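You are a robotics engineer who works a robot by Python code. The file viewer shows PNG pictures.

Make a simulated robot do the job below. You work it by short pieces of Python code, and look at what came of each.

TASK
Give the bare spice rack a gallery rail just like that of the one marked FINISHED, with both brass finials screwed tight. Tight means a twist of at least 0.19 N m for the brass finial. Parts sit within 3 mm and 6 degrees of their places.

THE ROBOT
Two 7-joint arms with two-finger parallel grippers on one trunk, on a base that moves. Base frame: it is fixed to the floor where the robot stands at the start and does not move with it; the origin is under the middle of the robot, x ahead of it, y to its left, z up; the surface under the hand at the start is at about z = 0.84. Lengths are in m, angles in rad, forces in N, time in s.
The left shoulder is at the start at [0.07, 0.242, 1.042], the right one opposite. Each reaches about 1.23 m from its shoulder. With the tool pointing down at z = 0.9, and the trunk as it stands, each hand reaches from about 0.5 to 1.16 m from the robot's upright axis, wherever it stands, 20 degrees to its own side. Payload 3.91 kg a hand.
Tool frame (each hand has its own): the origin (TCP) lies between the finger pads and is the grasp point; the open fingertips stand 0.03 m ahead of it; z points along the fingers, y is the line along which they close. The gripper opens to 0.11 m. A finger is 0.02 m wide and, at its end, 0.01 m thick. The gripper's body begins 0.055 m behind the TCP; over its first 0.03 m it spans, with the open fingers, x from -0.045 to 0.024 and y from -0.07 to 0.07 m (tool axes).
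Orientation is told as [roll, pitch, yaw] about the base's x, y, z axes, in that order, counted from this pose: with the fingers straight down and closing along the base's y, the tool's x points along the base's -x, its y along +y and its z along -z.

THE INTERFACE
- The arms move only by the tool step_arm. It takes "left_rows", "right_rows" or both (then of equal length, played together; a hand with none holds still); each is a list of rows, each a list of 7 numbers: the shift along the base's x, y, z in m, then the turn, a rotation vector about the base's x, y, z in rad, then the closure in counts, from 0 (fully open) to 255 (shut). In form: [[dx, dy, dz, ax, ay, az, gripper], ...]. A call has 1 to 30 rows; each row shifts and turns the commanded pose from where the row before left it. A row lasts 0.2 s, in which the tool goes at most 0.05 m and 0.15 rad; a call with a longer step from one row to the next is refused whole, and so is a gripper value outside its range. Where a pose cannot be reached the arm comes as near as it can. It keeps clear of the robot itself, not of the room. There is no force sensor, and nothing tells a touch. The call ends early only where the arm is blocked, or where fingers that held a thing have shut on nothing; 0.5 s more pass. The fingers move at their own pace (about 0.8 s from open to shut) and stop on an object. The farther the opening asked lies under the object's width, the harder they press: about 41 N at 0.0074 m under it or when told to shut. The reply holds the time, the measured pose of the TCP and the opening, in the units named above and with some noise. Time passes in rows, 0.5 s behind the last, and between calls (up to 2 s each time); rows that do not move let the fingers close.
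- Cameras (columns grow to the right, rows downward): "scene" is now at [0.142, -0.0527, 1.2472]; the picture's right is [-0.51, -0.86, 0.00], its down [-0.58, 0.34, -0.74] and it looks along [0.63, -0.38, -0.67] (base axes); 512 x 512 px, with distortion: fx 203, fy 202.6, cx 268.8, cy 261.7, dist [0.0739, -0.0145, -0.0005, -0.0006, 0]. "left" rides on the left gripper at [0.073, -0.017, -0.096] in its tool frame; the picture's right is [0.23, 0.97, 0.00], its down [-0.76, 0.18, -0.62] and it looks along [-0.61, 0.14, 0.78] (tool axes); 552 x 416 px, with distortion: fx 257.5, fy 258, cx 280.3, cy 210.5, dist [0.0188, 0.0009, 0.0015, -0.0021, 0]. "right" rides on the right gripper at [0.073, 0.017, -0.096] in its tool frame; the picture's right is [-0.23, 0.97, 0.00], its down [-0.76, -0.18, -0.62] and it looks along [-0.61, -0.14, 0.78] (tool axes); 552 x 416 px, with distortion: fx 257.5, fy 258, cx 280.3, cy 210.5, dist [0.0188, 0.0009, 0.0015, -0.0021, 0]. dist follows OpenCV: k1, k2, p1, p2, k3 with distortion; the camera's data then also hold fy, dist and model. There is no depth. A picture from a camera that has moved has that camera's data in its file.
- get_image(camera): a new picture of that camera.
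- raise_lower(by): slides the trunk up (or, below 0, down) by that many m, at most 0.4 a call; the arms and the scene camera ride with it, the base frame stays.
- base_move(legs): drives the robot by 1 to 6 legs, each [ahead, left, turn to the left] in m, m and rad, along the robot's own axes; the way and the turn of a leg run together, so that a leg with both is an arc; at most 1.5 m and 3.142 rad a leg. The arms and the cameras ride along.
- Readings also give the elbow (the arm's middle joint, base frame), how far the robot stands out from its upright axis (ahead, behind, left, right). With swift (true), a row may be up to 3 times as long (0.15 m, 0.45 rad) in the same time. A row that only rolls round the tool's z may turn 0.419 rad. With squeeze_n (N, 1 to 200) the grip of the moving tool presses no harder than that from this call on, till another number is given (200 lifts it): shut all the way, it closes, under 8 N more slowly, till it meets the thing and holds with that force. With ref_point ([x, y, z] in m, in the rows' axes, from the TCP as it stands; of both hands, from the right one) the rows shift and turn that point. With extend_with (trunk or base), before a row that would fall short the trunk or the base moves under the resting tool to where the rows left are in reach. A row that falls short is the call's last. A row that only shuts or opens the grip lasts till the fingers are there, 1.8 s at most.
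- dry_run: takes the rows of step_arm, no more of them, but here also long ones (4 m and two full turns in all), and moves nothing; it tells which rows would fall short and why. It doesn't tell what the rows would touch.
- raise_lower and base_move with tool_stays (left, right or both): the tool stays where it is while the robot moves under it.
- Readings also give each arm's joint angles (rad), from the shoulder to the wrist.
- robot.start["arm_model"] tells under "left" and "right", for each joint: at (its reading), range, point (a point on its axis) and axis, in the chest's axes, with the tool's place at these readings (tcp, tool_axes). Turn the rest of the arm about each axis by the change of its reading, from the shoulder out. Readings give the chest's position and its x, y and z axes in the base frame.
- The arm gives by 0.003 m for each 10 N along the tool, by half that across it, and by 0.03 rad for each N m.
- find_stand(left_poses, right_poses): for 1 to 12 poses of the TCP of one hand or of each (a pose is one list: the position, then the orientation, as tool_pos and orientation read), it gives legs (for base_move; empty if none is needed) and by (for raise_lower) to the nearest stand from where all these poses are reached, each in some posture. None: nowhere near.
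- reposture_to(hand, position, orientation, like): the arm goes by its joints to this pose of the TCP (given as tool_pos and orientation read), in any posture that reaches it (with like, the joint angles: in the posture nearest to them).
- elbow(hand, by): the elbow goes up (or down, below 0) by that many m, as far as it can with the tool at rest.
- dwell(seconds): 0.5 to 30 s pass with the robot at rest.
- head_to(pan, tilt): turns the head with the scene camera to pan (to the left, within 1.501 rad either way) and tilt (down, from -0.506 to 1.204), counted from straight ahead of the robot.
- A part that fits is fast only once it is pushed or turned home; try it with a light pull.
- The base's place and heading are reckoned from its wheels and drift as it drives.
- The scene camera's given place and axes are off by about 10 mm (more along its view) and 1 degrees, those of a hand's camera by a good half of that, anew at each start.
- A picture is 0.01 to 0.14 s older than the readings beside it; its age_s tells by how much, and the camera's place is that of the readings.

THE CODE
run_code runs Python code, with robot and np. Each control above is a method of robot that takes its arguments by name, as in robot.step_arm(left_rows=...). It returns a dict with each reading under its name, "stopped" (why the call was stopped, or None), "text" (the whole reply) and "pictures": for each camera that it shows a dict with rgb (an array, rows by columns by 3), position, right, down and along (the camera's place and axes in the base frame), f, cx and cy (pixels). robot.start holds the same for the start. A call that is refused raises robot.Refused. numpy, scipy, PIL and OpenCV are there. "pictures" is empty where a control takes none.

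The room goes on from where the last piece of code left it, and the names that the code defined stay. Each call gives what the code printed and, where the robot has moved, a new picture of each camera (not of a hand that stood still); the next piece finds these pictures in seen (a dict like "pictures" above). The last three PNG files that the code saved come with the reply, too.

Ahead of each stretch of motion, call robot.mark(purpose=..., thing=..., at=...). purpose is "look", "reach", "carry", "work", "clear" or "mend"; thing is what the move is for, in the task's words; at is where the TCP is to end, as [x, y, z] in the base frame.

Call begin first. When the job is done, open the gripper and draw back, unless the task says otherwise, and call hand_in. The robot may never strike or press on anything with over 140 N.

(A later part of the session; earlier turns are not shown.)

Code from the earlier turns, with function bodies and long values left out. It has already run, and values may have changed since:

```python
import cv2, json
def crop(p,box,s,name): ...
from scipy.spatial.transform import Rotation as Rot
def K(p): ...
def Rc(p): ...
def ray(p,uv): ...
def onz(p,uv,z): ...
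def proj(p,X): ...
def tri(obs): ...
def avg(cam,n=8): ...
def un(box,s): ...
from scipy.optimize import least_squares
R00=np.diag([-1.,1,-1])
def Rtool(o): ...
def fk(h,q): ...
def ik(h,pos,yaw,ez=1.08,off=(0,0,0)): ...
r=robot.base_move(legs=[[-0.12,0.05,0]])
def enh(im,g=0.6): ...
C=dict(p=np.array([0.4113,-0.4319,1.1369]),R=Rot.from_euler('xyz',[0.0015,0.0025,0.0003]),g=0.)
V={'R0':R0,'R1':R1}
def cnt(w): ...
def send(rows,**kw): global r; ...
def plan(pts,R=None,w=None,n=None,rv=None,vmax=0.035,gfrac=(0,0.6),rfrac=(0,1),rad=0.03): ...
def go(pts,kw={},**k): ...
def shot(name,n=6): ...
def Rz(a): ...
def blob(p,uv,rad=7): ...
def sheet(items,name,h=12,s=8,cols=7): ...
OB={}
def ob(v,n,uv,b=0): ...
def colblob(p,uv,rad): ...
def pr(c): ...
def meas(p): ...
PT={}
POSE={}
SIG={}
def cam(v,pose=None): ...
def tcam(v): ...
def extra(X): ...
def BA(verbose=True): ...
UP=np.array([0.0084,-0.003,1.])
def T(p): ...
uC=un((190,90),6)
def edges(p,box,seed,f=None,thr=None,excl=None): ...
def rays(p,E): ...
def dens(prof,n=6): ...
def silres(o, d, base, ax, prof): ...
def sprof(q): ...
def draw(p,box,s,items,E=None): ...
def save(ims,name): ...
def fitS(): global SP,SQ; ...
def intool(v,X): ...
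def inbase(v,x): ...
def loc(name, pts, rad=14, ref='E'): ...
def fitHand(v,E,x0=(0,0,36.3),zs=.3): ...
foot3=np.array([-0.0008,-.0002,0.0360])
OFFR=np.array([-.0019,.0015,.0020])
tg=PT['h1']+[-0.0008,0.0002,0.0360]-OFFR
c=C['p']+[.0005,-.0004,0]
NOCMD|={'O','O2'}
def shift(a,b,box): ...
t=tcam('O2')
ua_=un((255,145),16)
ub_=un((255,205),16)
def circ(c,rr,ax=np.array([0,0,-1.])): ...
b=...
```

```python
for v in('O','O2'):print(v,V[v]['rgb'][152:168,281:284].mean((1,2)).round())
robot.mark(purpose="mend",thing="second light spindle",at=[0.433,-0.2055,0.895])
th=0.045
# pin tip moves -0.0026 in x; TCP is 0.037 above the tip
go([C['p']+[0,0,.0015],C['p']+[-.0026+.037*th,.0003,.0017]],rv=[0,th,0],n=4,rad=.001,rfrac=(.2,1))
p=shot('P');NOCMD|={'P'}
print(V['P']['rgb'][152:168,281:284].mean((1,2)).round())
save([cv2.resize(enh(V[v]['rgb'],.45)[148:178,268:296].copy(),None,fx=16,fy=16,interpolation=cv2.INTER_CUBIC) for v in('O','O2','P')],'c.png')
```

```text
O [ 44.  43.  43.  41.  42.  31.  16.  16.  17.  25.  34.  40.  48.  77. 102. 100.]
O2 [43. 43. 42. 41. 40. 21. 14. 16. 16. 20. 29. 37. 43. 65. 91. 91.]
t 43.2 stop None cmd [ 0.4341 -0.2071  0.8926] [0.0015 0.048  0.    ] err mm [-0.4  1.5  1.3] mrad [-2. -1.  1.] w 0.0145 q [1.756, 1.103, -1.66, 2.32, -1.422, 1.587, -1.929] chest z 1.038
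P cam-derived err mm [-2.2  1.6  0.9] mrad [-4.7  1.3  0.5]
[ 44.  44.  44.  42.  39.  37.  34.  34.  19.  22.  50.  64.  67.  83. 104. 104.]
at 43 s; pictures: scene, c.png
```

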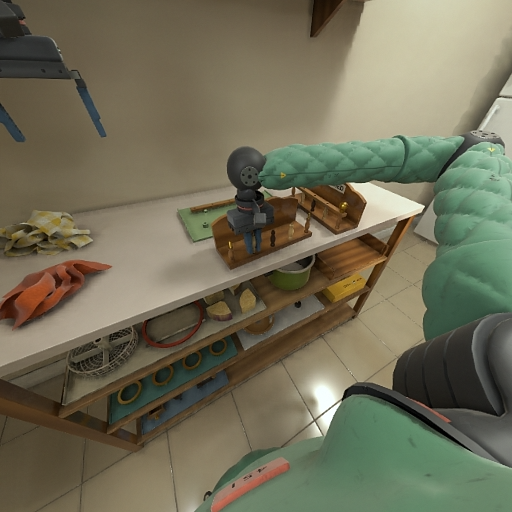

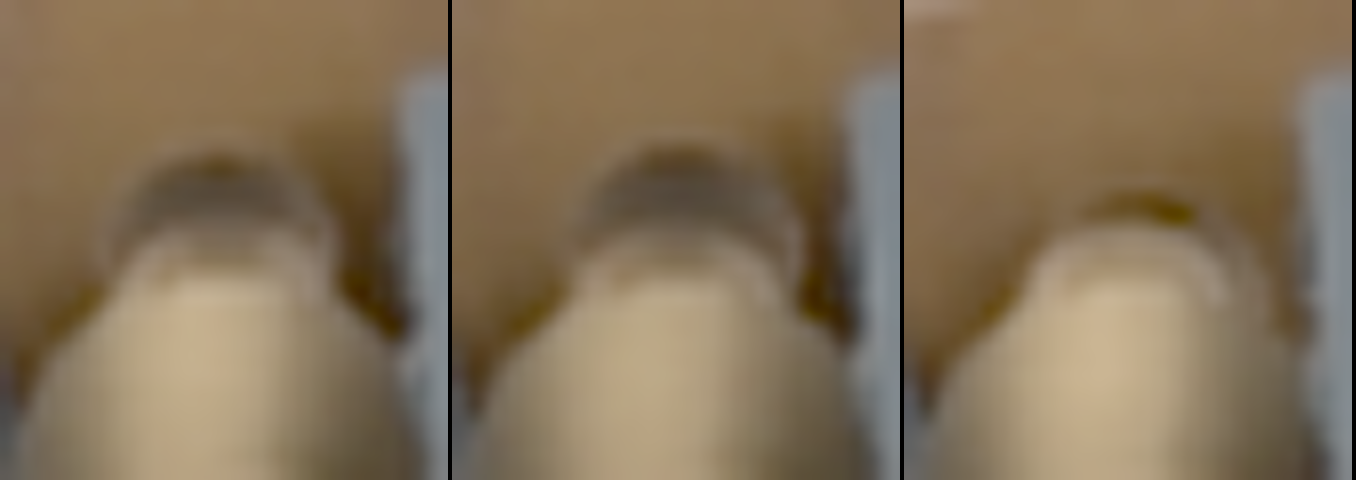

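```python
send([[-.0003,.0007,0,0,0,0,255],[0,0,-.0012,0,0,0,255],[0,0,-.0014,0,0,0,255],[0,0,-.0014,0,0,0,255]])
p=shot('Q');NOCMD|={'Q'}
print(V['Q']['rgb'][152:168,281:284].mean((1,2)).round())
save([cv2.resize(enh(V[v]['rgb'],.45)[148:178,268:296].copy(),None,fx=16,fy=16,interpolation=cv2.INTER_CUBIC) for v in('P','Q')],'c.png')
print(shift('P','Q',(380,100,480,215)),shift('P','Q',(120,170,200,255)),shift('P','Q',(272,190,292,252)))
```

```text
t 44.3 stop None cmd [ 0.4338 -0.2064  0.8886] [0.0015 0.048  0.    ] err mm [-1.8  1.3  3.4] mrad [-2.  1.  1.] w 0.0145 q [1.752, 1.1, -1.66, 2.32, -1.426, 1.585, -1.927] chest z 1.0381
Q cam-derived err mm [-1.1  1.8  4.6] mrad [-2.3  0.2  0.4]
[43. 42. 40. 38. 36. 34. 32. 29. 26. 28. 40. 51. 55. 72. 93. 94.]
[-0.734   4.2645] [-2.7501  3.1358] [-0.0356 -0.1068]
at 44 s; pictures: scene, c.png
```

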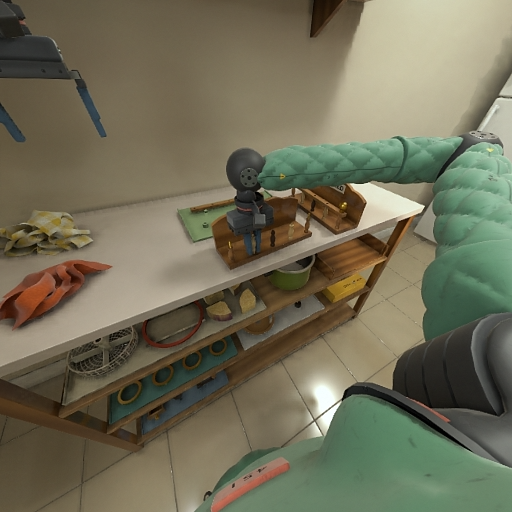

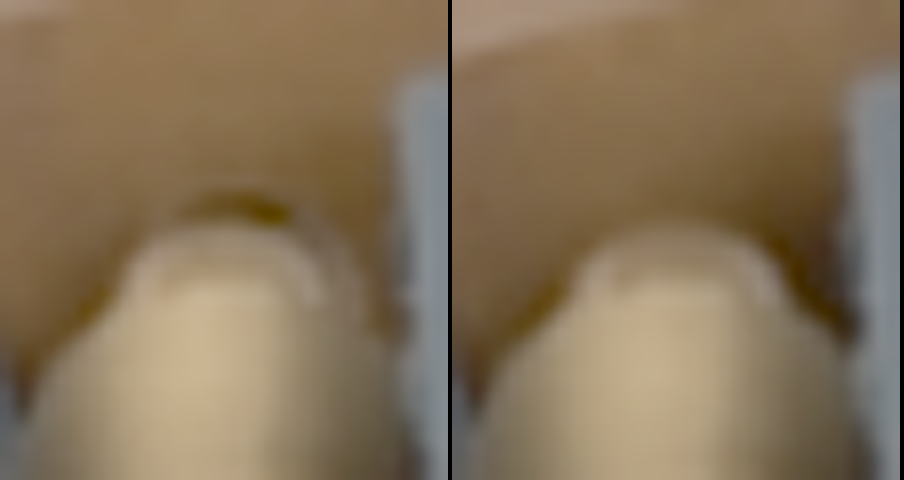

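```python
def gray(v): return V[v]['rgb'].astype('f4').mean(2)
def relpose(a,b,X,pa,pb0,h=11,sr=.002):
    # track patches round the 3D points X from view a (pose pa) to b, then fit b's pose
    ca=cam(a,pa);U=[]
    for x in X:
        cb=cam(b,pb0);o=np.array([[0,0],[5,0],[0,5.]]);ua=proj(ca,x);c=np.round(ua).astype(int)
        P3=[]
        for q in o:
            oo,d=ray(ca,ua+q);P3.append(oo+d*np.linalg.norm(x-oo))
        W=cv2.getAffineTransform((ua+o-c+h).astype('f4'),proj(cb,P3).astype('f4'))
        big=W.copy();big[:,2]-=W[:,:2]@[8,8]
        Ib=cv2.warpAffine(gray(b),big,(2*h+17,2*h+17),flags=cv2.INTER_CUBIC|cv2.WARP_INVERSE_MAP)
        w=np.array([[1,0,8],[0,1,8]],'f4');cc,w=cv2.findTransformECC(gray(a)[c[1]-h:c[1]+h+1,c[0]-h:c[0]+h+1].copy(),Ib,w,cv2.MOTION_TRANSLATION,(3,100,1e-6),None,3)
        U.append(big@np.r_[ua-c+h+w[:,2],1])
    def ps(x): return (pb0[0]+x[:3]/1e3,Rot.from_rotvec(x[3:]/1e3)*pb0[1])
    s=least_squares(lambda x:np.r_[(proj(cam(b,ps(x)),X)-U).ravel()/.1,x[3:]/1e3/sr,x[:3]/2],np.zeros(6),loss='soft_l1');print(b,s.x.round(2),(s.fun[:-6]*.1).round(2));return ps(s.x)
def mp(v):
    m=meas(V[v]);return ((m[0][0]+m[1][0])/2,Rot.concatenate([m[0][1],m[1][1]]).mean())
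pa=mp('O2');ca=cam('O2',pa)
X=[onz(ca,(434,104),.855),onz(ca,(421,97),.841),onz(ca,(400,128),.857),onz(ca,(175,184),.857),onz(ca,(137,256),.912),onz(ca,(483,217),.925),onz(ca,(80,210),.857)]
hole=onz(ca,(281.9,156.75),.8547);dirn=(hole-ca['position'])*[1,1,0];dirn/=np.linalg.norm(dirn);hole+=dirn*.0042;print(hole)
PS={'O2':pa}
for v in 'OPQ':PS[v]=relpose('O2',v,X,pa,mp(v))
for v in PS:print(v,PS[v][0],'hole in tool',((PS[v][1].as_matrix()@R00).T@(hole-PS[v][0])*1e3).round(2))
save([draw(cam(v,PS[v]),(268,148,296,178),12,[(hole,UP,[(0,4.2)])]) for v in('O','O2','P','Q')],'c.png')
```

```text
[ 0.4329 -0.2055  0.8547]
O [ 0.32 -0.34  0.37  2.58 -1.51 -2.33] [-0.11 -0.15  0.2   0.04 -0.16  0.29 -0.12 -0.02  0.02 -0.03  0.06  0.01  0.05 -0.  ]
P [-0.68  0.24  1.35 -0.84 -0.06 -2.61] [ 0.07 -0.36  0.04  0.2   0.12  0.01 -0.17  0.04  0.1  -0.39 -0.11  0.01 -0.1   0.43]
Q [-0.78  0.57  0.45 -1.36 -0.04 -1.59] [ 0.14 -0.07 -0.02  0.22  0.   -0.03 -0.25 -0.01  0.07 -0.19 -0.03  0.02 -0.03  0.36]
O2 [ 0.4334 -0.2056  0.8931] hole in tool [ 0.36  0.24 38.41]
O [ 0.4332 -0.2051  0.8929] hole in tool [ 0.31 -0.29 38.15]
P [ 0.4321 -0.2053  0.895 ] hole in tool [-2.75 -0.08 40.25]
Q [ 0.4316 -0.2043  0.893 ] hole in tool [-3.22 -1.11 38.2 ]
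at 44 s; pictures: c.png
```

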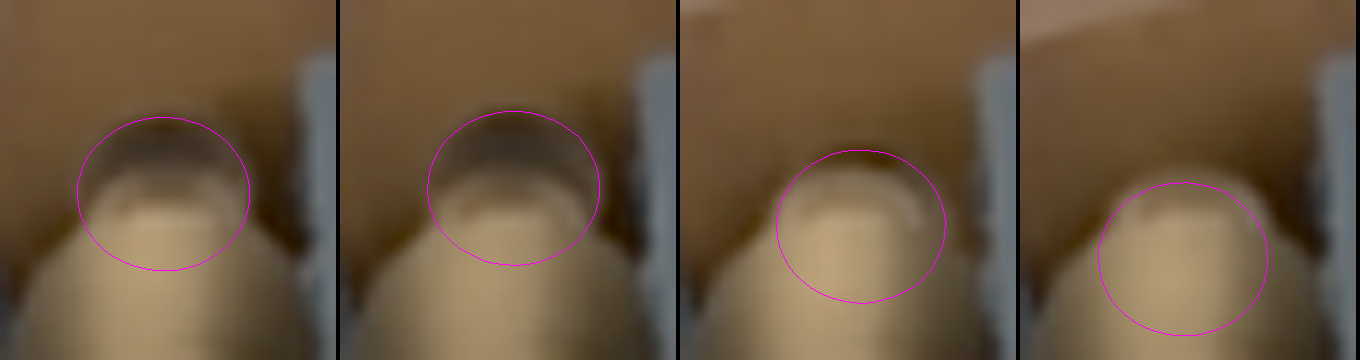

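```python
send([[0,0,.0022,0,0,0,255],[.0006,-.0002,0,0,0,0,255],[.0006,-.0002,0,0,0,0,255]])
p=shot('Q2');NOCMD|={'Q2'}
PS['Q2']=relpose('O2','Q2',X,pa,mp('Q2'))
for v in ['Q2']:print(v,PS[v][0],'hole in tool',((PS[v][1].as_matrix()@R00).T@(hole-PS[v][0])*1e3).round(2))
print(V['Q2']['rgb'][152:168,281:284].mean((1,2)).round())
save([draw(cam(v,PS[v]),(268,148,296,178),14,it) for v,it in(('Q',[]),('Q2',[]),('Q2',[(hole,UP,[(0,4.2)])]))],'c.png')
```

```text
t 45.2 stop None cmd [ 0.435  -0.2068  0.8908] [0.0015 0.048  0.    ] err mm [-0.9  0.8  1.4] mrad [-2. -1.  1.] w 0.0145 q [1.752, 1.1, -1.658, 2.316, -1.426, 1.587, -1.929] chest z 1.038
Q2 cam-derived err mm [-0.2  1.3  3.5] mrad [-3.1  1.5  0.2]
Q2 [-0.83  1.23  0.18 -1.44  0.8  -1.91] [ 0.2  -0.24 -0.1   0.35  0.07 -0.03 -0.19  0.01  0.08 -0.51 -0.04  0.04 -0.04  0.19]
Q2 [ 0.4336 -0.2045  0.8934] hole in tool [-1.23 -0.86 38.68]
[ 43.  42.  42.  40.  39.  38.  36.  30.   9.  18.  38.  47.  52.  73.  99. 100.]
at 45 s; pictures: scene, c.png
```

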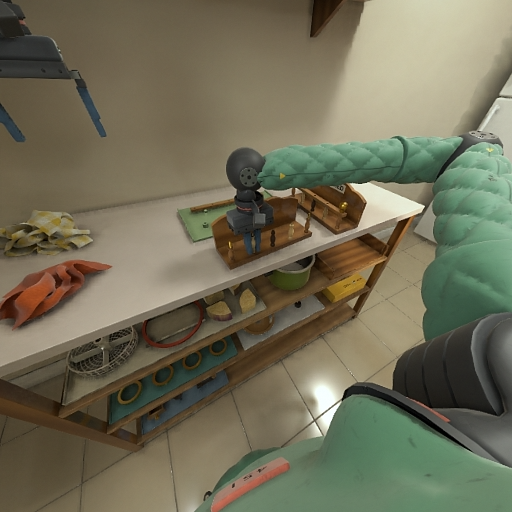

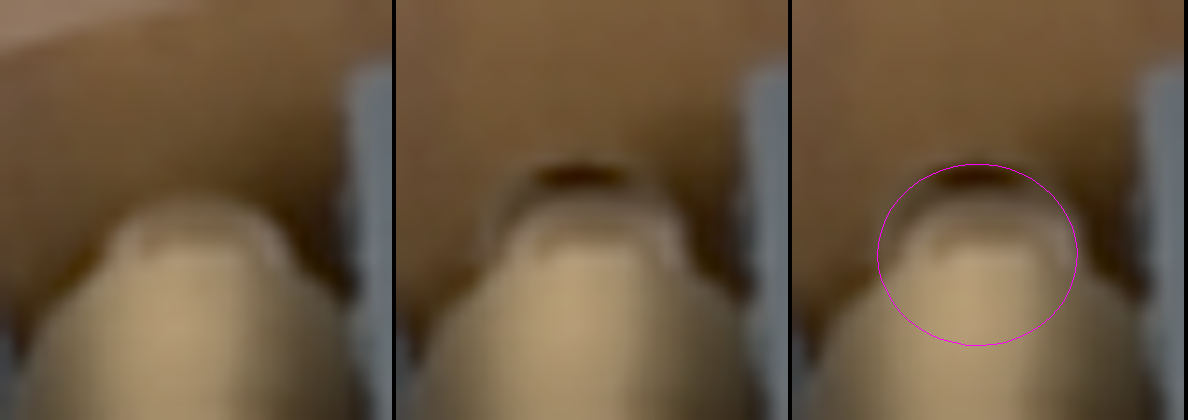

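```python
def chk(v):
    shot(v);NOCMD.add(v);PS[v]=relpose('O2',v,X,pa,mp(v))
    print(v,PS[v][0],'hole in tool',((PS[v][1].as_matrix()@R00).T@(hole-PS[v][0])*1e3).round(2),'slip',shift('P',v,(272,190,292,252)))
    save([draw(cam(v,PS[v]),(268,148,296,178),14,it) for it in([],[(hole,UP,[(0,4.2)])])],'c.png')
send([[-.0006,-.0005,0,0,0,0,255],[0,0,-.001,0,0,0,255],[0,0,-.001,0,0,0,255]])
chk('Q3')
```

```text
t 46.3 stop None cmd [ 0.4344 -0.2073  0.8888] [0.0015 0.048  0.    ] err mm [-0.7  2.8  1.1] mrad [-2. -1.  1.] w 0.0145 q [1.749, 1.101, -1.66, 2.318, -1.431, 1.585, -1.929] chest z 1.038
Q3 cam-derived err mm [-0.8  2.4  1.7] mrad [-3.1  0.4  0.4]
Q3 [-0.48 -0.26  0.91 -1.13 -1.28 -1.41] [-0.07 -0.64  0.02  0.06 -0.33  0.12 -0.43 -0.1   0.04 -0.4   0.14  0.06  0.05  0.16]
Q3 [ 0.4332 -0.205   0.8911] hole in tool [-1.46 -0.44 36.33] slip [-0.0159 -0.0695]
at 46 s; pictures: scene, c.png
```

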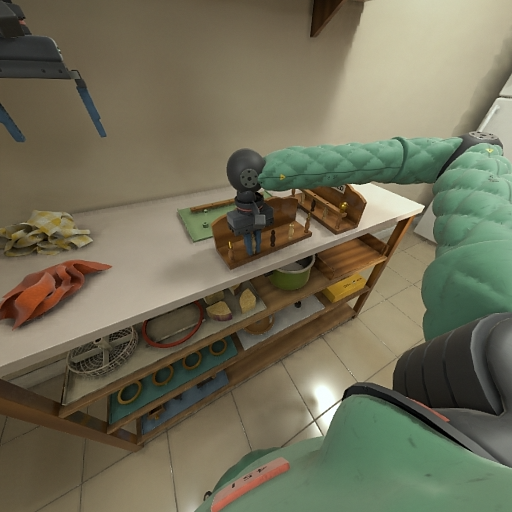

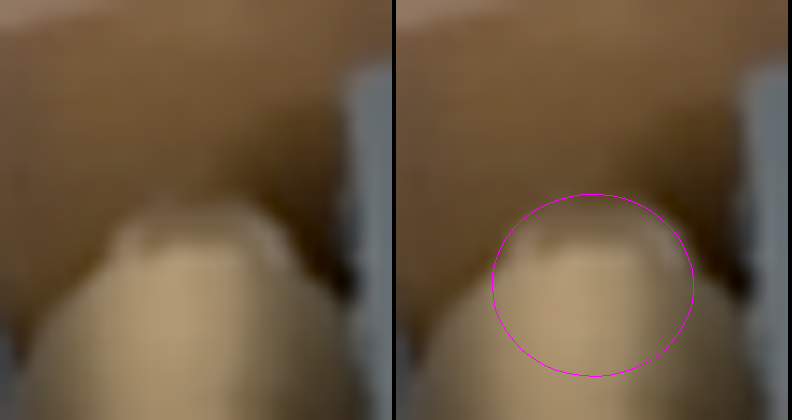

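```python
send([[0,0,-.0015,0,0,0,255]]*3)
chk('Q4')
assert PS['Q4'][0][2]<0.888
send([[0,0,0,0,0,0,cnt(.026)]])
go([C['p']+[-.0002,0,.0105]],rv=[0,-th,0],n=3)
shot('Q5');NOCMD.add('Q5');PS['Q5']=relpose('O2','Q5',X,pa,mp('Q5'))
save([draw(cam('Q5',PS['Q5']),(120,130,330,270),6,[(hole,UP,sprof(SQ)),(hole+PT['h2']-PT['h1'],UP,sprof(SQ))])],'c.png')
```

```text
t 47.2 stop None cmd [ 0.4344 -0.2073  0.8843] [0.0015 0.048  0.    ] err mm [-0.9  2.5  2. ] mrad [-3. -5.  0.] w 0.0145 q [1.742, 1.103, -1.662, 2.321, -1.442, 1.58, -1.927] chest z 1.038
Q4 cam-derived err mm [-1.2  2.5  2. ] mrad [-2.2 -3.5  0.4]
Q4 [-0.79 -0.25  0.73 -1.48 -1.87 -1.47] [ 0.08 -0.1  -0.06  0.26 -0.2   0.07 -0.3  -0.12  0.02  0.05  0.05 -0.03  0.08 -0.03]
Q4 [ 0.4325 -0.2051  0.887 ] hole in tool [-1.74 -0.35 32.27] slip [-0.0512 -0.116 ]
t 47.8 stop None cmd [ 0.4344 -0.2073  0.8843] [0.0015 0.048  0.    ] err mm [-1.2  2.   1.8] mrad [-1. -3.  0.] w 0.0254 q [1.742, 1.105, -1.662, 2.321, -1.44, 1.58, -1.929] chest z 1.038
t 48.7 stop None cmd [ 0.4342 -0.2073  0.8948] [0.0015 0.003  0.    ] err mm [-1.9  3.   1.7] mrad [-1.  0. -0.] w 0.0254 q [1.752, 1.108, -1.648, 2.335, -1.459, 1.578, -1.918] chest z 1.038
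Q5 cam-derived err mm [-1.2  3.8  2.1] mrad [-1.2  2.7  1.2]
Q5 [-0.02 -0.57  0.64 -1.24  1.03 -5.39] [-0.03  0.03  0.02 -0.04 -0.01  0.02 -0.11 -0.07  0.05 -0.15  0.02  0.04 -0.01  0.33]
at 49 s; pictures: scene, right, c.png
```

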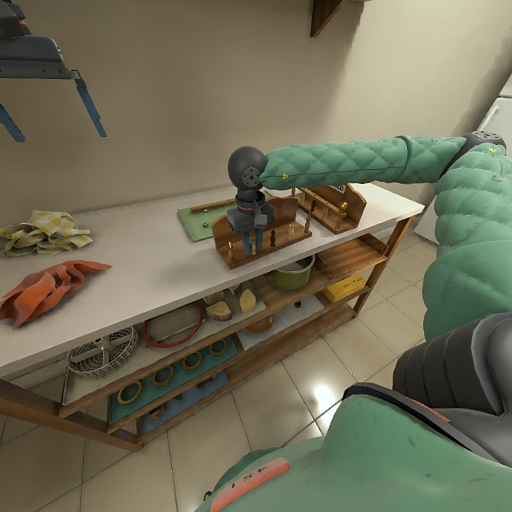

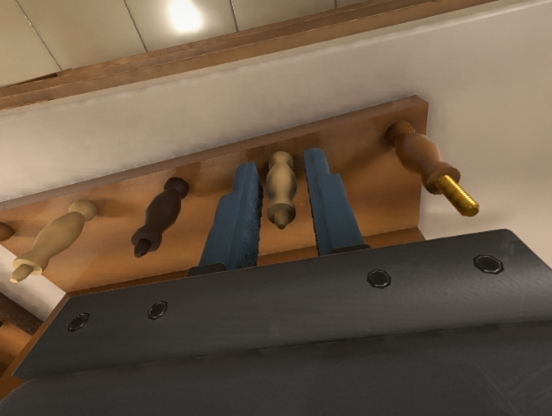

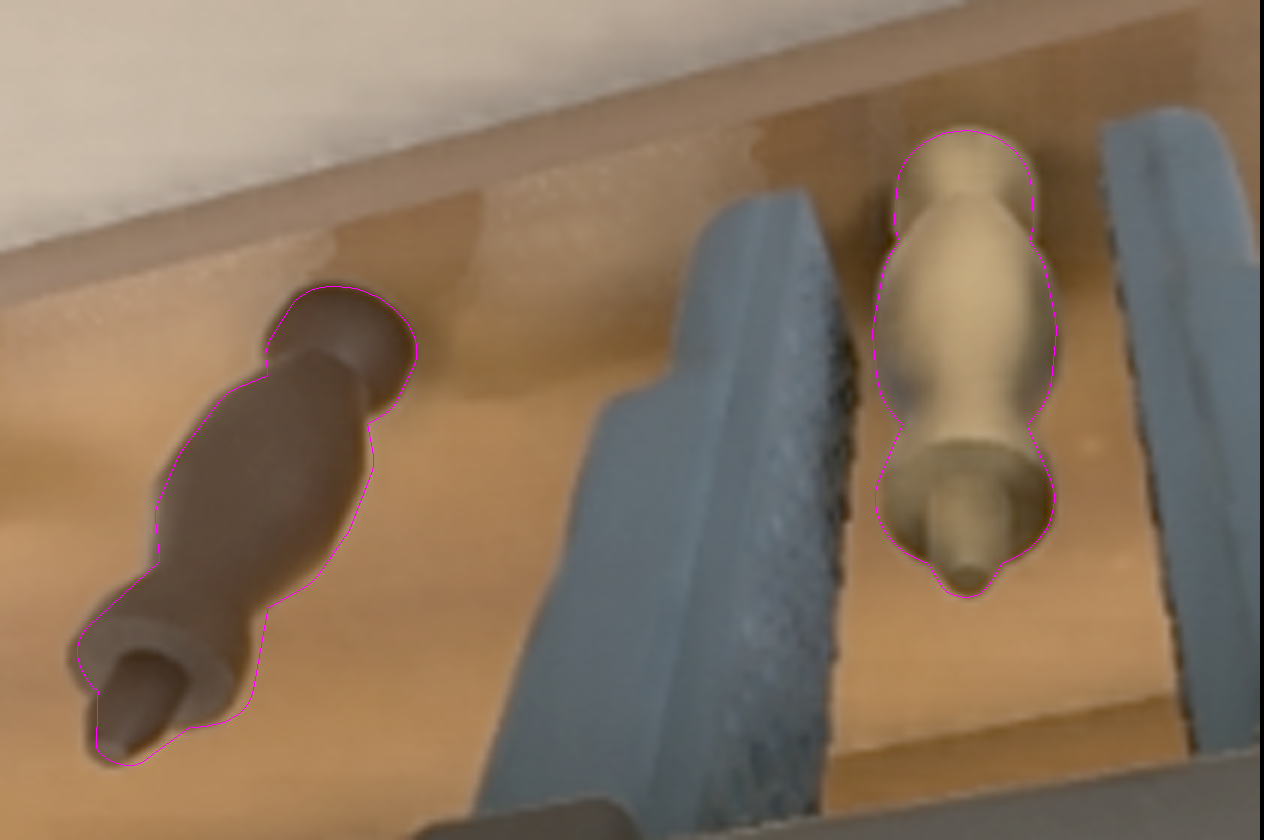

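```python
robot.mark(purpose="reach",thing="gallery rail",at=[0.752,-0.257,0.882])
go([C['p']+[0,0,0.085]],w=0.042,gfrac=(0,.4))
p=shot('S');print(r['right_elbow'])
def bright(p,uv,rad):
    return uv
pL=2*PT['h1']-PT['h2']+UP*.072;pR=2*PT['h3']-PT['h2']+UP*.072
G={'pL':pL,'pR':pR,'t1':PT['h1']+UP*.058,'t2':PT['h2']+UP*.058,'t3':PT['h3']+UP*.058}
IT=[('A','pR'),('D','pR'),('E','pR'),('H','pR'),('J','pR'),('S','pR'),('N','pL'),('O2','pL'),('Q5','pL'),('S','pL'),('Q5','t1'),('S','t1'),('N','t2'),('Q5','t2'),('S','t2'),('H','t3'),('J','t3'),('K2','t3'),('N','t3'),('Q5','t3'),('S','t3')]
UV0={(v,n):proj(cam(v,POSE[v] if v in 'ADEH' else mp(v)),G[n]) for v,n in IT}
sheet([(dict(rgb=enh(V[v]['rgb'],.7)),uv,v+' '+n) for (v,n),uv in UV0.items()],'a.png',h=10,s=10)
```

```text
t 50.1 stop None cmd [ 0.4342 -0.2073  0.9798] [0.0015 0.003  0.    ] err mm [-2.   1.   2.4] mrad [-1.  2. -0.] w 0.0413 q [1.861, 1.098, -1.576, 2.302, -1.309, 1.669, -1.925] chest z 1.0395
S cam-derived err mm [-2.6  1.7  2.8] mrad [-0.1  3.1 -0. ]
[0.2166, -0.6515, 1.1211]
at 50 s; pictures: scene, right, a.png
```

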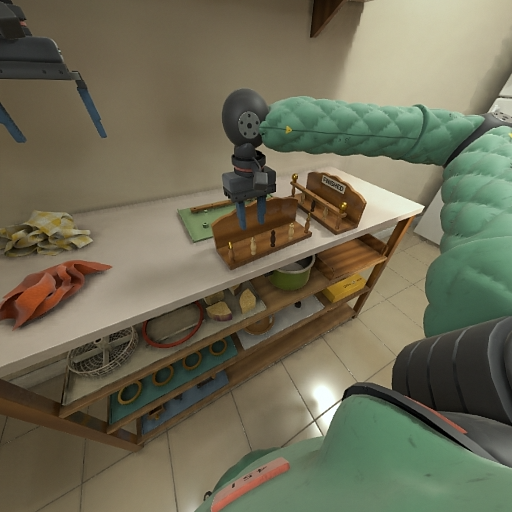

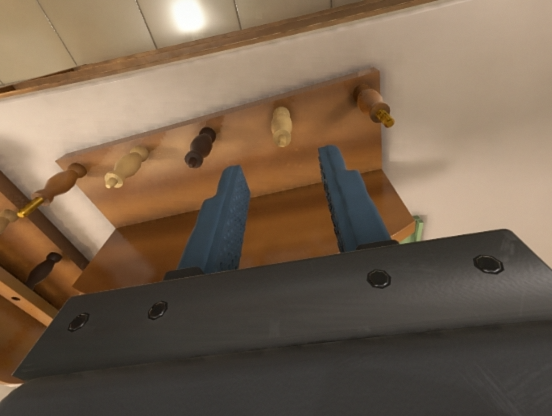

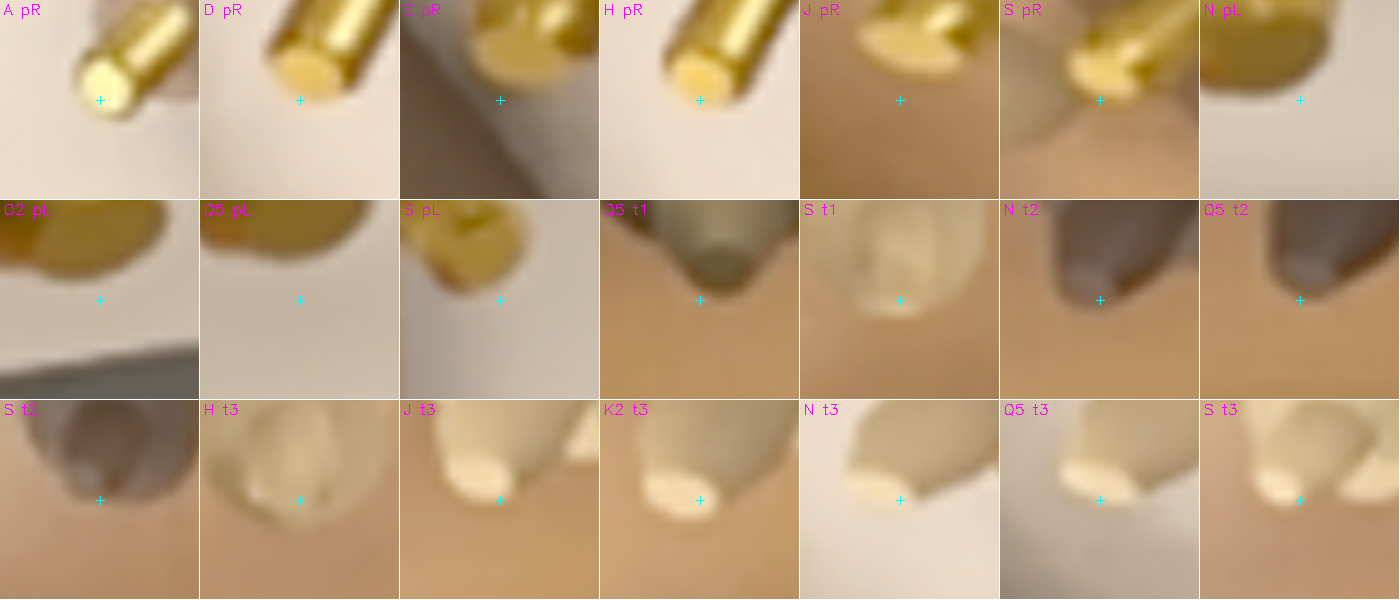

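```python
picks=[(107,87),(306,74),(520,60),(700,80),(910,48),(1104,79),(1262,56),(100,235),(305,216),(478,253),(720,271),(895,300),(1085,288),(1305,278),(88,478),(288,492),(478,479),(681,494),(881,489),(1098,484),(1277,487)]
UV1={}
for i,(k,q) in enumerate(zip(IT,picks)):UV1[k]=UV0[k]+(np.array(q)+.5-[100+200*(i%7),100+200*(i//7)])/10
h2=PT['h2'];ey=(PT['h1']-PT['h3']);ey/=np.linalg.norm(ey);ex=np.cross(ey,UP)
G.update(FL=h2-.013*ex+.15*ey,FR=h2-.013*ex-.15*ey,BL=h2+.075*ex+.15*ey,BR=h2+.075*ex-.15*ey)
for k in[('D','FR'),('E','FR'),('H','FR'),('J','FR'),('K2','FR'),('S','FR'),('N','FL'),('O2','FL'),('Q5','FL'),('S','FL'),('J','BL'),('K2','BL'),('N','BL'),('Q5','BL'),('S','BL'),('A','BR'),('D','BR'),('J','BR'),('N','BR'),('S','BR'),('H','BL')]:
    UV1[k]=proj(cam(k[0],POSE[k[0]] if k[0] in 'ADEH' else mp(k[0])),G[k[1]])
sheet([(dict(rgb=enh(V[v]['rgb'],.8)),uv,v+' '+n) for (v,n),uv in UV1.items()],'a.png',h=10,s=10)
```

```text
at 50 s; pictures: a.png
```

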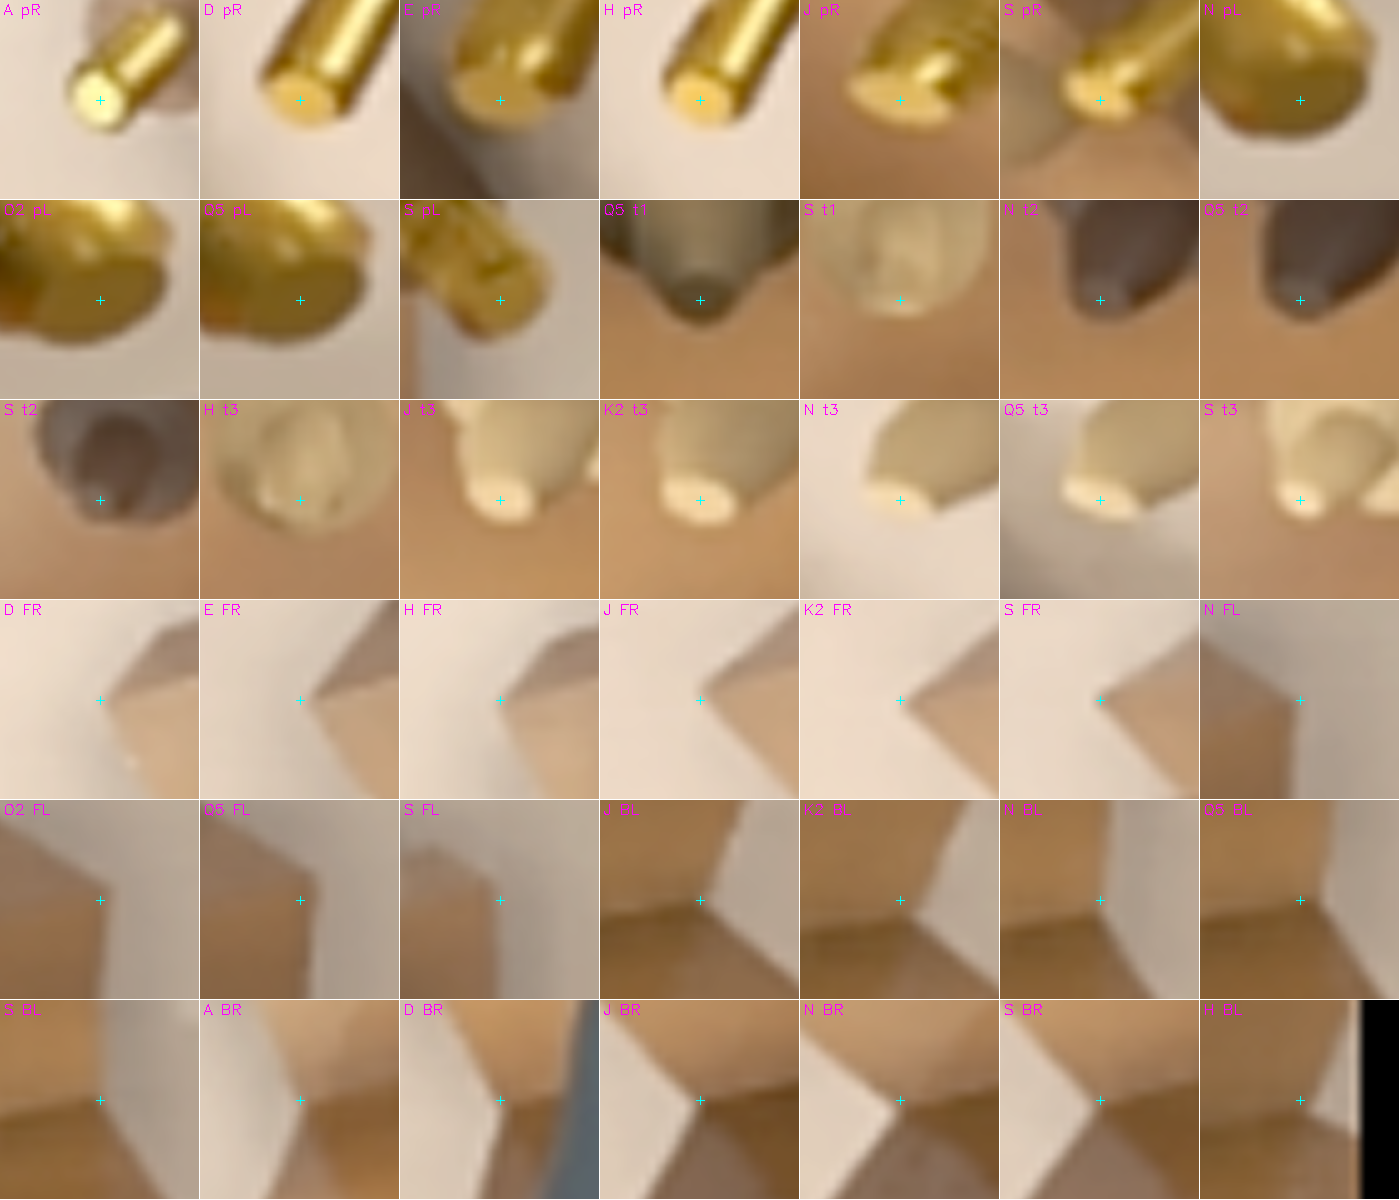

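```python
cp=[(103,703),(307,700),(498,703),(698,692),(900,704),(1094,698),(1298,705),(113,885),(321,880),(494,881),(708,905),(915,917),(1100,916),(1322,902),(104,1099),(306,1106),(505,1109),(697,1104),(900,1111),(1099,1107),(1310,1113)]
for i,k in enumerate(UV1):
    uv=UV1[k].copy()
    if i>=21:uv+=(np.array(cp[i-21])+.5-[100+200*(i%7),100+200*(i//7)])/10
    OB[k]=uv
for v in('R1','A'):OB[v,'BL']=OB.pop((v,'cBL'))
OB['R1','FL']=OB.pop(('R1','cFL'))
OB['K2','h1']=np.array([402.26,135.56])
for k in[('S','t1'),('H','t3'),('S','t2')]:SIG[k]=.8
NOCMD|={'J','N','S','L','I'}
ob('I','k1',(64,203),13);ob('I','r1',(22,320.5),7);ob('L','k1',(169,187.5),12);ob('L','k3',(406,146),13)
go([[C['p'][0],C['p'][1],1.04],[0.753,-0.258,1.04],[0.753,-0.258,0.95]],R=Rz(-np.pi/2-0.0335),vmax=0.042,rad=0.07,rfrac=(0,.95))
p=shot('U');NOCMD.add('U');print(r['right_elbow'])
BA(True)
```

```text
t 53.8 stop None cmd [ 0.753 -0.258  0.95 ] [ 0.      0.     -1.6043] err mm [-1.2  2.1  3.9] mrad [-2.  4.  1.] w 0.0413 q [1.808, 0.803, -1.717, 1.532, -1.415, 1.6, -0.82] chest z 1.0417
U cam-derived err mm [-0.2  0.2  2.9] mrad [0.2 0.7 0. ]
[0.3423, -0.5573, 1.132]
cost 96.8 dof 307 
x [-1.7 -2.1 -1.  -4.4  0.1 -3.1 -0.4  0.7  0.  -1.1  1.3  2.1  1.5  1.2  0.1] 
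sd [0.3 0.2 0.8 1.1 1.5 1.3 0.1 0.1 0.6 0.2 0.2 0.2 0.6 0.6 0.5]
big [(('C3', 'f2'), array([ 0.6, -0.5]))] fing [-0.  -0.4 -0.2 -0.1 -0.1  0.7 -0.  -0.2  0.1  0.1  0.   0.7  0.2 -0.   0.1 -0.4 -0.1 -0.1]
BL [ 0.5065 -0.1204  0.8548] [0.6 0.4 0.9]
BR [ 0.5157 -0.4202  0.8549] [0.6 0.5 1. ]
FL [ 0.4177 -0.1232  0.8543] [0.5 0.6 1.3]
FR [ 0.4274 -0.4236  0.8544] [0.4 0.5 1. ]
f1 [ 0.6367 -0.405   0.8689] [0.5 0.4 1. ]
f2 [ 0.6383 -0.345   0.8695] [0.6 0.4 1.2]
h1 [ 0.4332 -0.2057  0.8546] [0.4 0.2 0.9]
h2 [ 0.4354 -0.2733  0.8546] [0.3 0.2 0.9]
h3 [ 0.4375 -0.3408  0.8545] [0.4 0.2 0.9]
k1 [ 0.6416 -0.2753  0.8622] [0.4 0.4 0.9]
lab1 [ 0.4762 -0.5902  0.9289] [0.6 0.8 1.3]
lab2 [ 0.4761 -0.5893  0.9579] [0.6 1.  1.3]
lab3 [ 0.5962 -0.5955  0.9305] [1.  0.9 1.4]
lab4 [ 0.5947 -0.5949  0.9587] [1.  0.9 1.3]
pL [ 0.4297 -0.1389  0.9258] [0.6 0.4 1. ]
pR [ 0.4397 -0.4084  0.9247] [0.4 0.3 0.8]
r1 [ 0.7473 -0.4041  0.8663] [0.5 0.4 0.9]
r2 [ 0.7496 -0.3366  0.8664] [0.5 0.3 0.9]
r3 [ 0.7518 -0.2691  0.8664] [0.5 0.3 0.9]
r4 [ 0.754  -0.2015  0.8665] [0.6 0.3 0.9]
r5 [ 0.7562 -0.1339  0.8665] [0.7 0.4 1. ]
re5 [ 0.749  -0.1181  0.8642] [1.7 1.4 2.1]
re5b [ 0.7635 -0.1204  0.8689] [1.7 1.4 2. ]
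s1 [ 0.6409 -0.2754  0.9119] [0.5 0.3 1. ]
s2 [ 0.6441 -0.2051  0.9111] [0.6 0.5 1.1]
t1 [ 0.4358 -0.2062  0.9095] [1.3 0.4 1.7]
t2 [ 0.4343 -0.2726  0.9136] [0.9 1.  1.3]
t3 [ 0.4373 -0.3414  0.9125] [0.4 0.4 0.9]
A [-0.9  1.   2. ] [0.7 1.4 0.1]
B [-1.   1.   2.5] [0.5 2.6 0.2]
C [-1.1  1.   1.9] [0.6 0.4 0.1]
C3 [-0.9  1.3  2. ] [ 1.9  1.1 -0.1]
D [-1.   1.6  2.2] [ 1.5  1.1 -0.3]
E [-1.2  1.6  2.2] [2.  0.9 0.3]
H [-1.7  2.   1.8] [3.3 1.4 0.5]
at 54 s; pictures: scene, right
```

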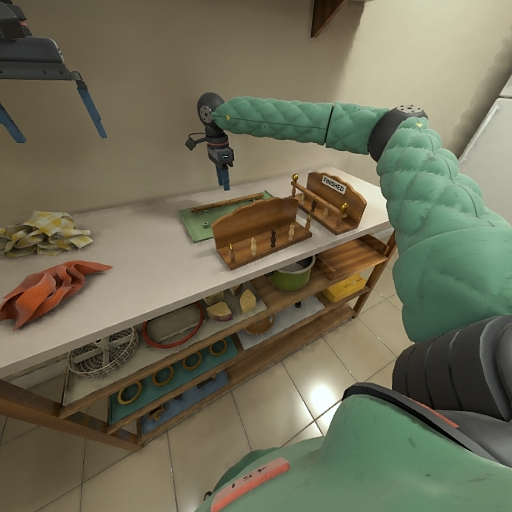

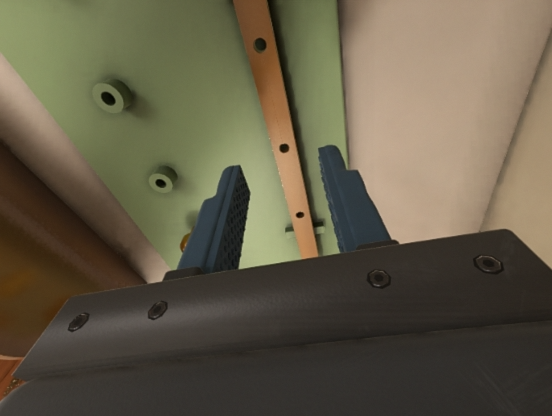

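```python
for n,q,b in(('r4',(260.5,45),10),('r3',(284,148),8),('r2',(299.5,214.5),6),('k1',(160.5,183),8),('k2',(108,97.5),11)):ob('U',n,q,b)
SIG['U','r4']=.6
BA(False);print({k:PT[k] for k in('r1','r3','r5','h1','h2','h3','pL','pR')},POSE['U'][0]-C['p'],(POSE['U'][1]*C['R'].inv()).as_rotvec())
for k in('r1','r2','r3','r4','r5'):print(k,intool('U',PT[k]))
save([draw(cam('U'),b,9,[(PT[k],UP,[(0,3.7)]) for k in('r2','r3','r4')]) for b in((230,5,295,85),(262,130,335,262))],'a.png')
save([draw(cam(v),b,10,[]) for v,b in(('C3',(400,185,480,230)),('I',(0,280,70,345)))],'b.png')
```

```text
cost 104.9 dof 321 
x [-1.6 -2.1 -1.3 -4.4  0.3 -3.2 -0.4  0.7  0.  -1.1  1.4  2.1  1.5  1.2  0.1] 
sd [0.3 0.2 0.7 1.1 1.4 1.2 0.1 0.1 0.6 0.2 0.2 0.2 0.6 0.6 0.5]
big [(('C3', 'f2'), array([ 0.6, -0.5]))] fing [ 0.  -0.4 -0.2 -0.1 -0.2  0.7 -0.1 -0.2  0.1  0.1 -0.   0.7  0.2 -0.  -0.  -0.3  0.1 -0.1]
{'r1': array([ 0.7469, -0.4039,  0.8668]), 'r3': array([ 0.7514, -0.269 ,  0.8669]), 'r5': array([ 0.7558, -0.134 ,  0.8669]), 'h1': array([ 0.433 , -0.2057,  0.855 ]), 'h2': array([ 0.4351, -0.2732,  0.8549]), 'h3': array([ 0.4373, -0.3407,  0.8549]), 'pL': array([ 0.4295, -0.1389,  0.9261]), 'pR': array([ 0.4395, -0.4084,  0.925 ])} [-0.0004  0.0012  0.0032] [-0.0006  0.002   0.0008]
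r1 [-0.1472 -0.0008  0.0865]
r2 [-0.0797 -0.0007  0.0864]
r3 [-0.0122 -0.0007  0.0863]
r4 [ 0.0553 -0.0007  0.0863]
r5 [ 0.1229 -0.0007  0.0862]
at 54 s; pictures: a.png, b.png
```

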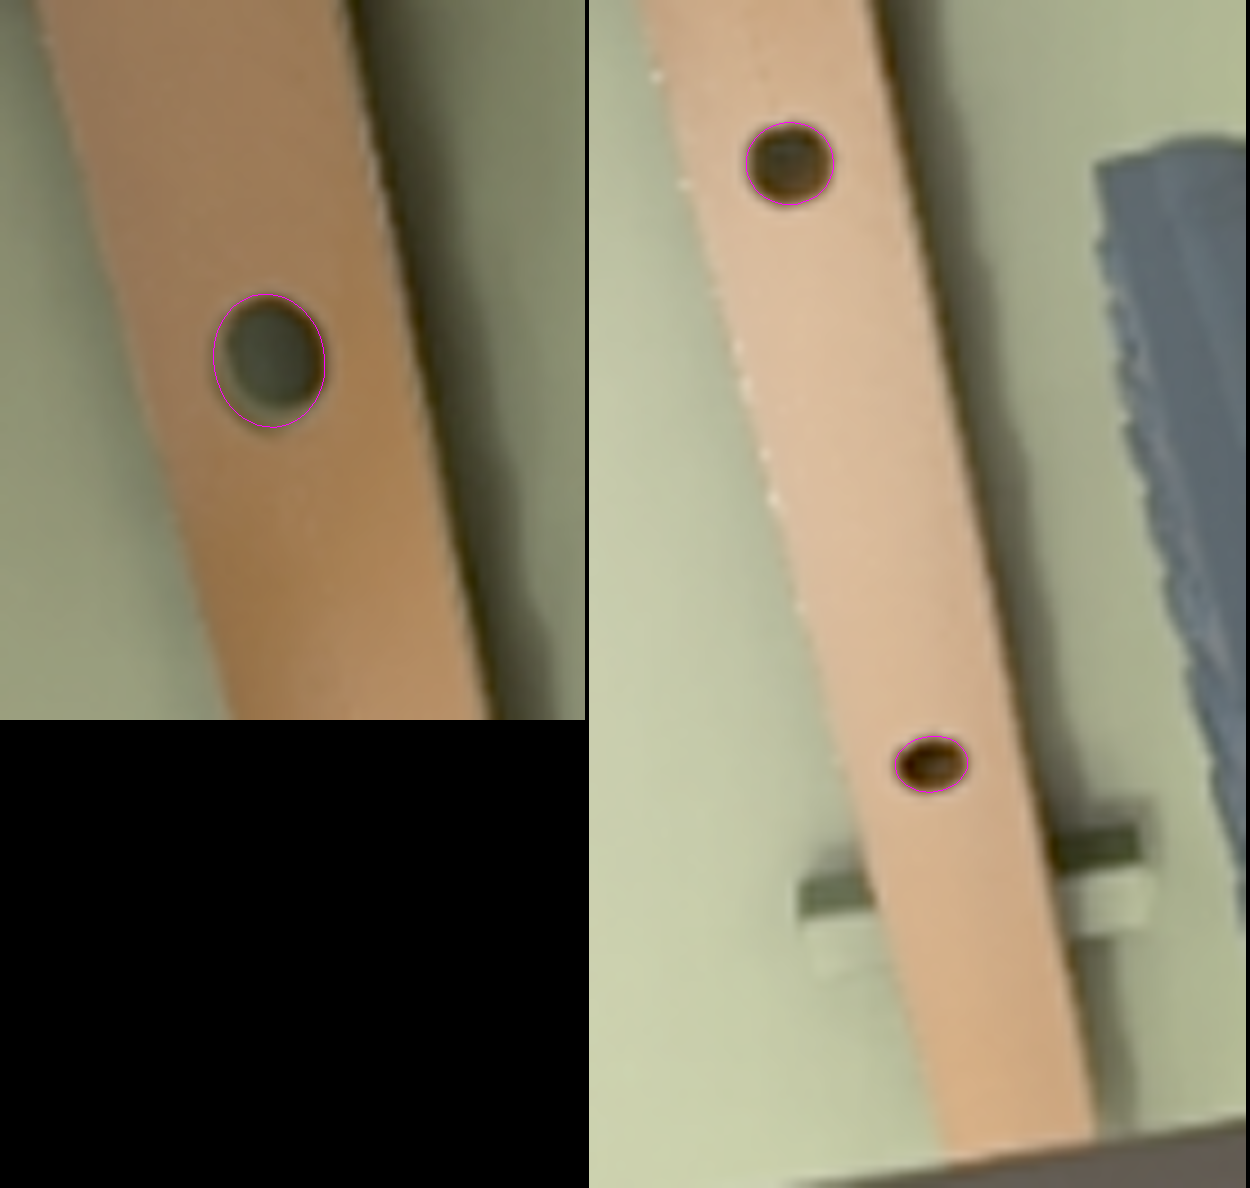

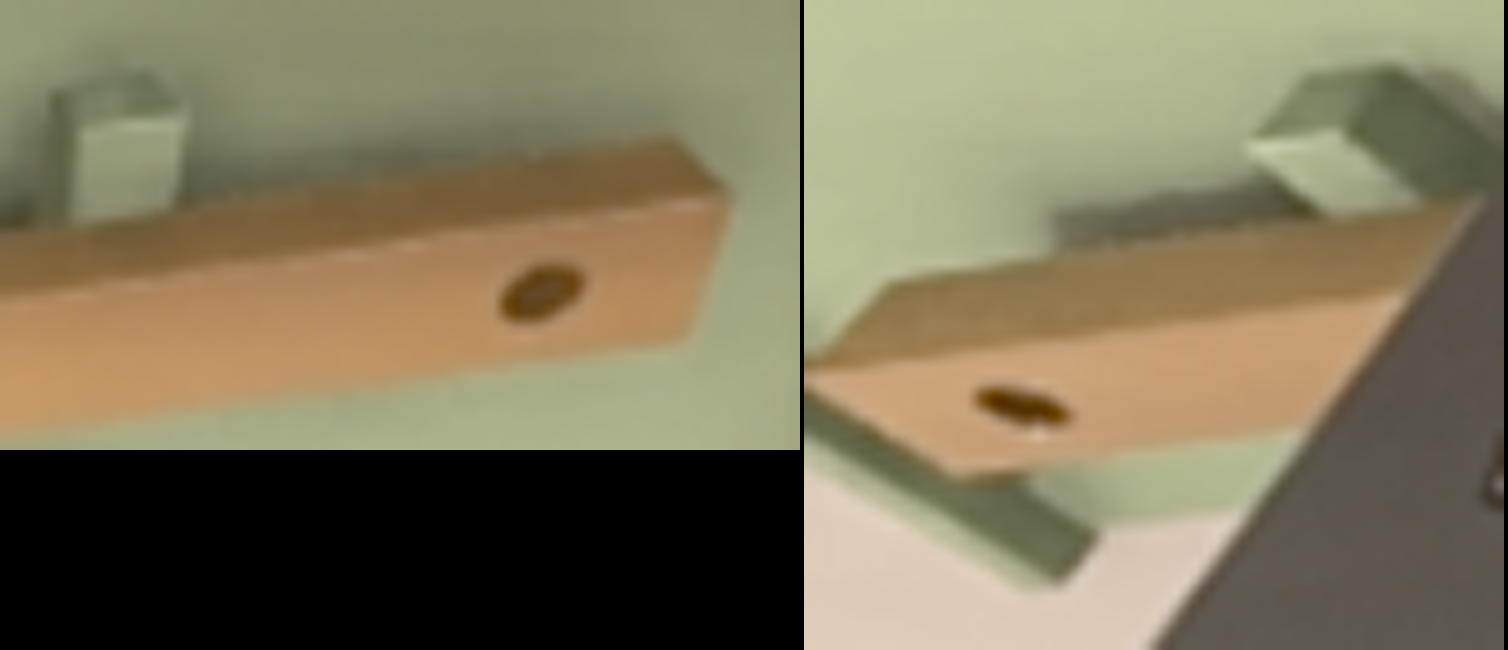

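```python
def below(c,X,uv):
    s=least_squares(lambda x:proj(c,X-[0,0,x[0]/1e3])-uv,[10.]);return s.x[0],s.fun
u3=un((400,185),10);uI=un((0,280),10)
a=onz(cam('C3'),u3(733,196),.8669);b=onz(cam('C3'),u3(690,340),.8669);th_=below(cam('C3'),a,u3(677,139));print(a,b,th_)
a=onz(cam('I'),uI(541,130),.8669-th_[0]/1e3);hb=below(cam('I'),a,uI(586,64));print(a,hb)
zmat=a[2]-hb[0]/1e3;print('mat',zmat)
assert zmat<0.849
go([C['p']+[-.0005,-.0005,0.883-POSE['U'][0][2]]],vmax=.025)
p=shot('W');NOCMD.add('W')
```

```text
[ 0.7477 -0.1191  0.8669] [ 0.7653 -0.1192  0.8669] (np.float64(8.860778571603028), array([-0.0397,  0.0395]))
[ 0.7269 -0.3602  0.858 ] (np.float64(6.390470198475517), array([0.4908, 0.3944]))
mat 0.8516487512299215
Traceback (most recent call last):
  File "code41", line 8, in <module>
    assert zmat<0.849
           ^^^^^^^^^^
AssertionError
at 54 s; pictures: none, as the robot has not moved
```

```python
go([C['p']+[-.0005,-.0005,0.8852-POSE['U'][0][2]]],vmax=.025)
p=shot('W');NOCMD.add('W')
c=cam('W',mp('W'))
ob('W','r3',proj(c,PT['r3']),11);print(onz(tcam('W'),OB['W','r3'],mp('W')[0][2]-.8669))
if abs(onz(tcam('W'),OB['W','r3'],mp('W')[0][2]-.8669)[1])<.002:
    send([[0,0,0,0,0,0,255]],squeeze_n=40)
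    p=shot('W2');NOCMD.add('W2')
    save([draw(cam(v,mp(v)),(200,0,340,270),4,[(PT[k],UP,[(0,3.6)]) for k in('r2','r3','r4')]) for v in('W','W2')],'a.png')
```

```text
t 54.9 stop None cmd [ 0.7525 -0.2585  0.882 ] [ 0.      0.     -1.6043] err mm [-1.9  1.4  0.1] mrad [-2.  5.  1.] w 0.0413 q [1.747, 0.812, -1.752, 1.555, -1.456, 1.518, -0.812] chest z 1.0417
W cam-derived err mm [-2.1  0.7  2.1] mrad [-0.6  3.9  1.3]
[-0.0114  0.0009  0.0162]
t 55.4 stop None cmd [ 0.7525 -0.2585  0.882 ] [ 0.      0.     -1.6043] err mm [-1.3  2.6  2.5] mrad [-2.  5.  1.] w 0.0171 q [1.747, 0.812, -1.751, 1.552, -1.454, 1.52, -0.813] chest z 1.0417
W2 cam-derived err mm [-1.3  0.8  2.2] mrad [-0.1  5.   2.1]
at 55 s; pictures: scene, right, a.png
```

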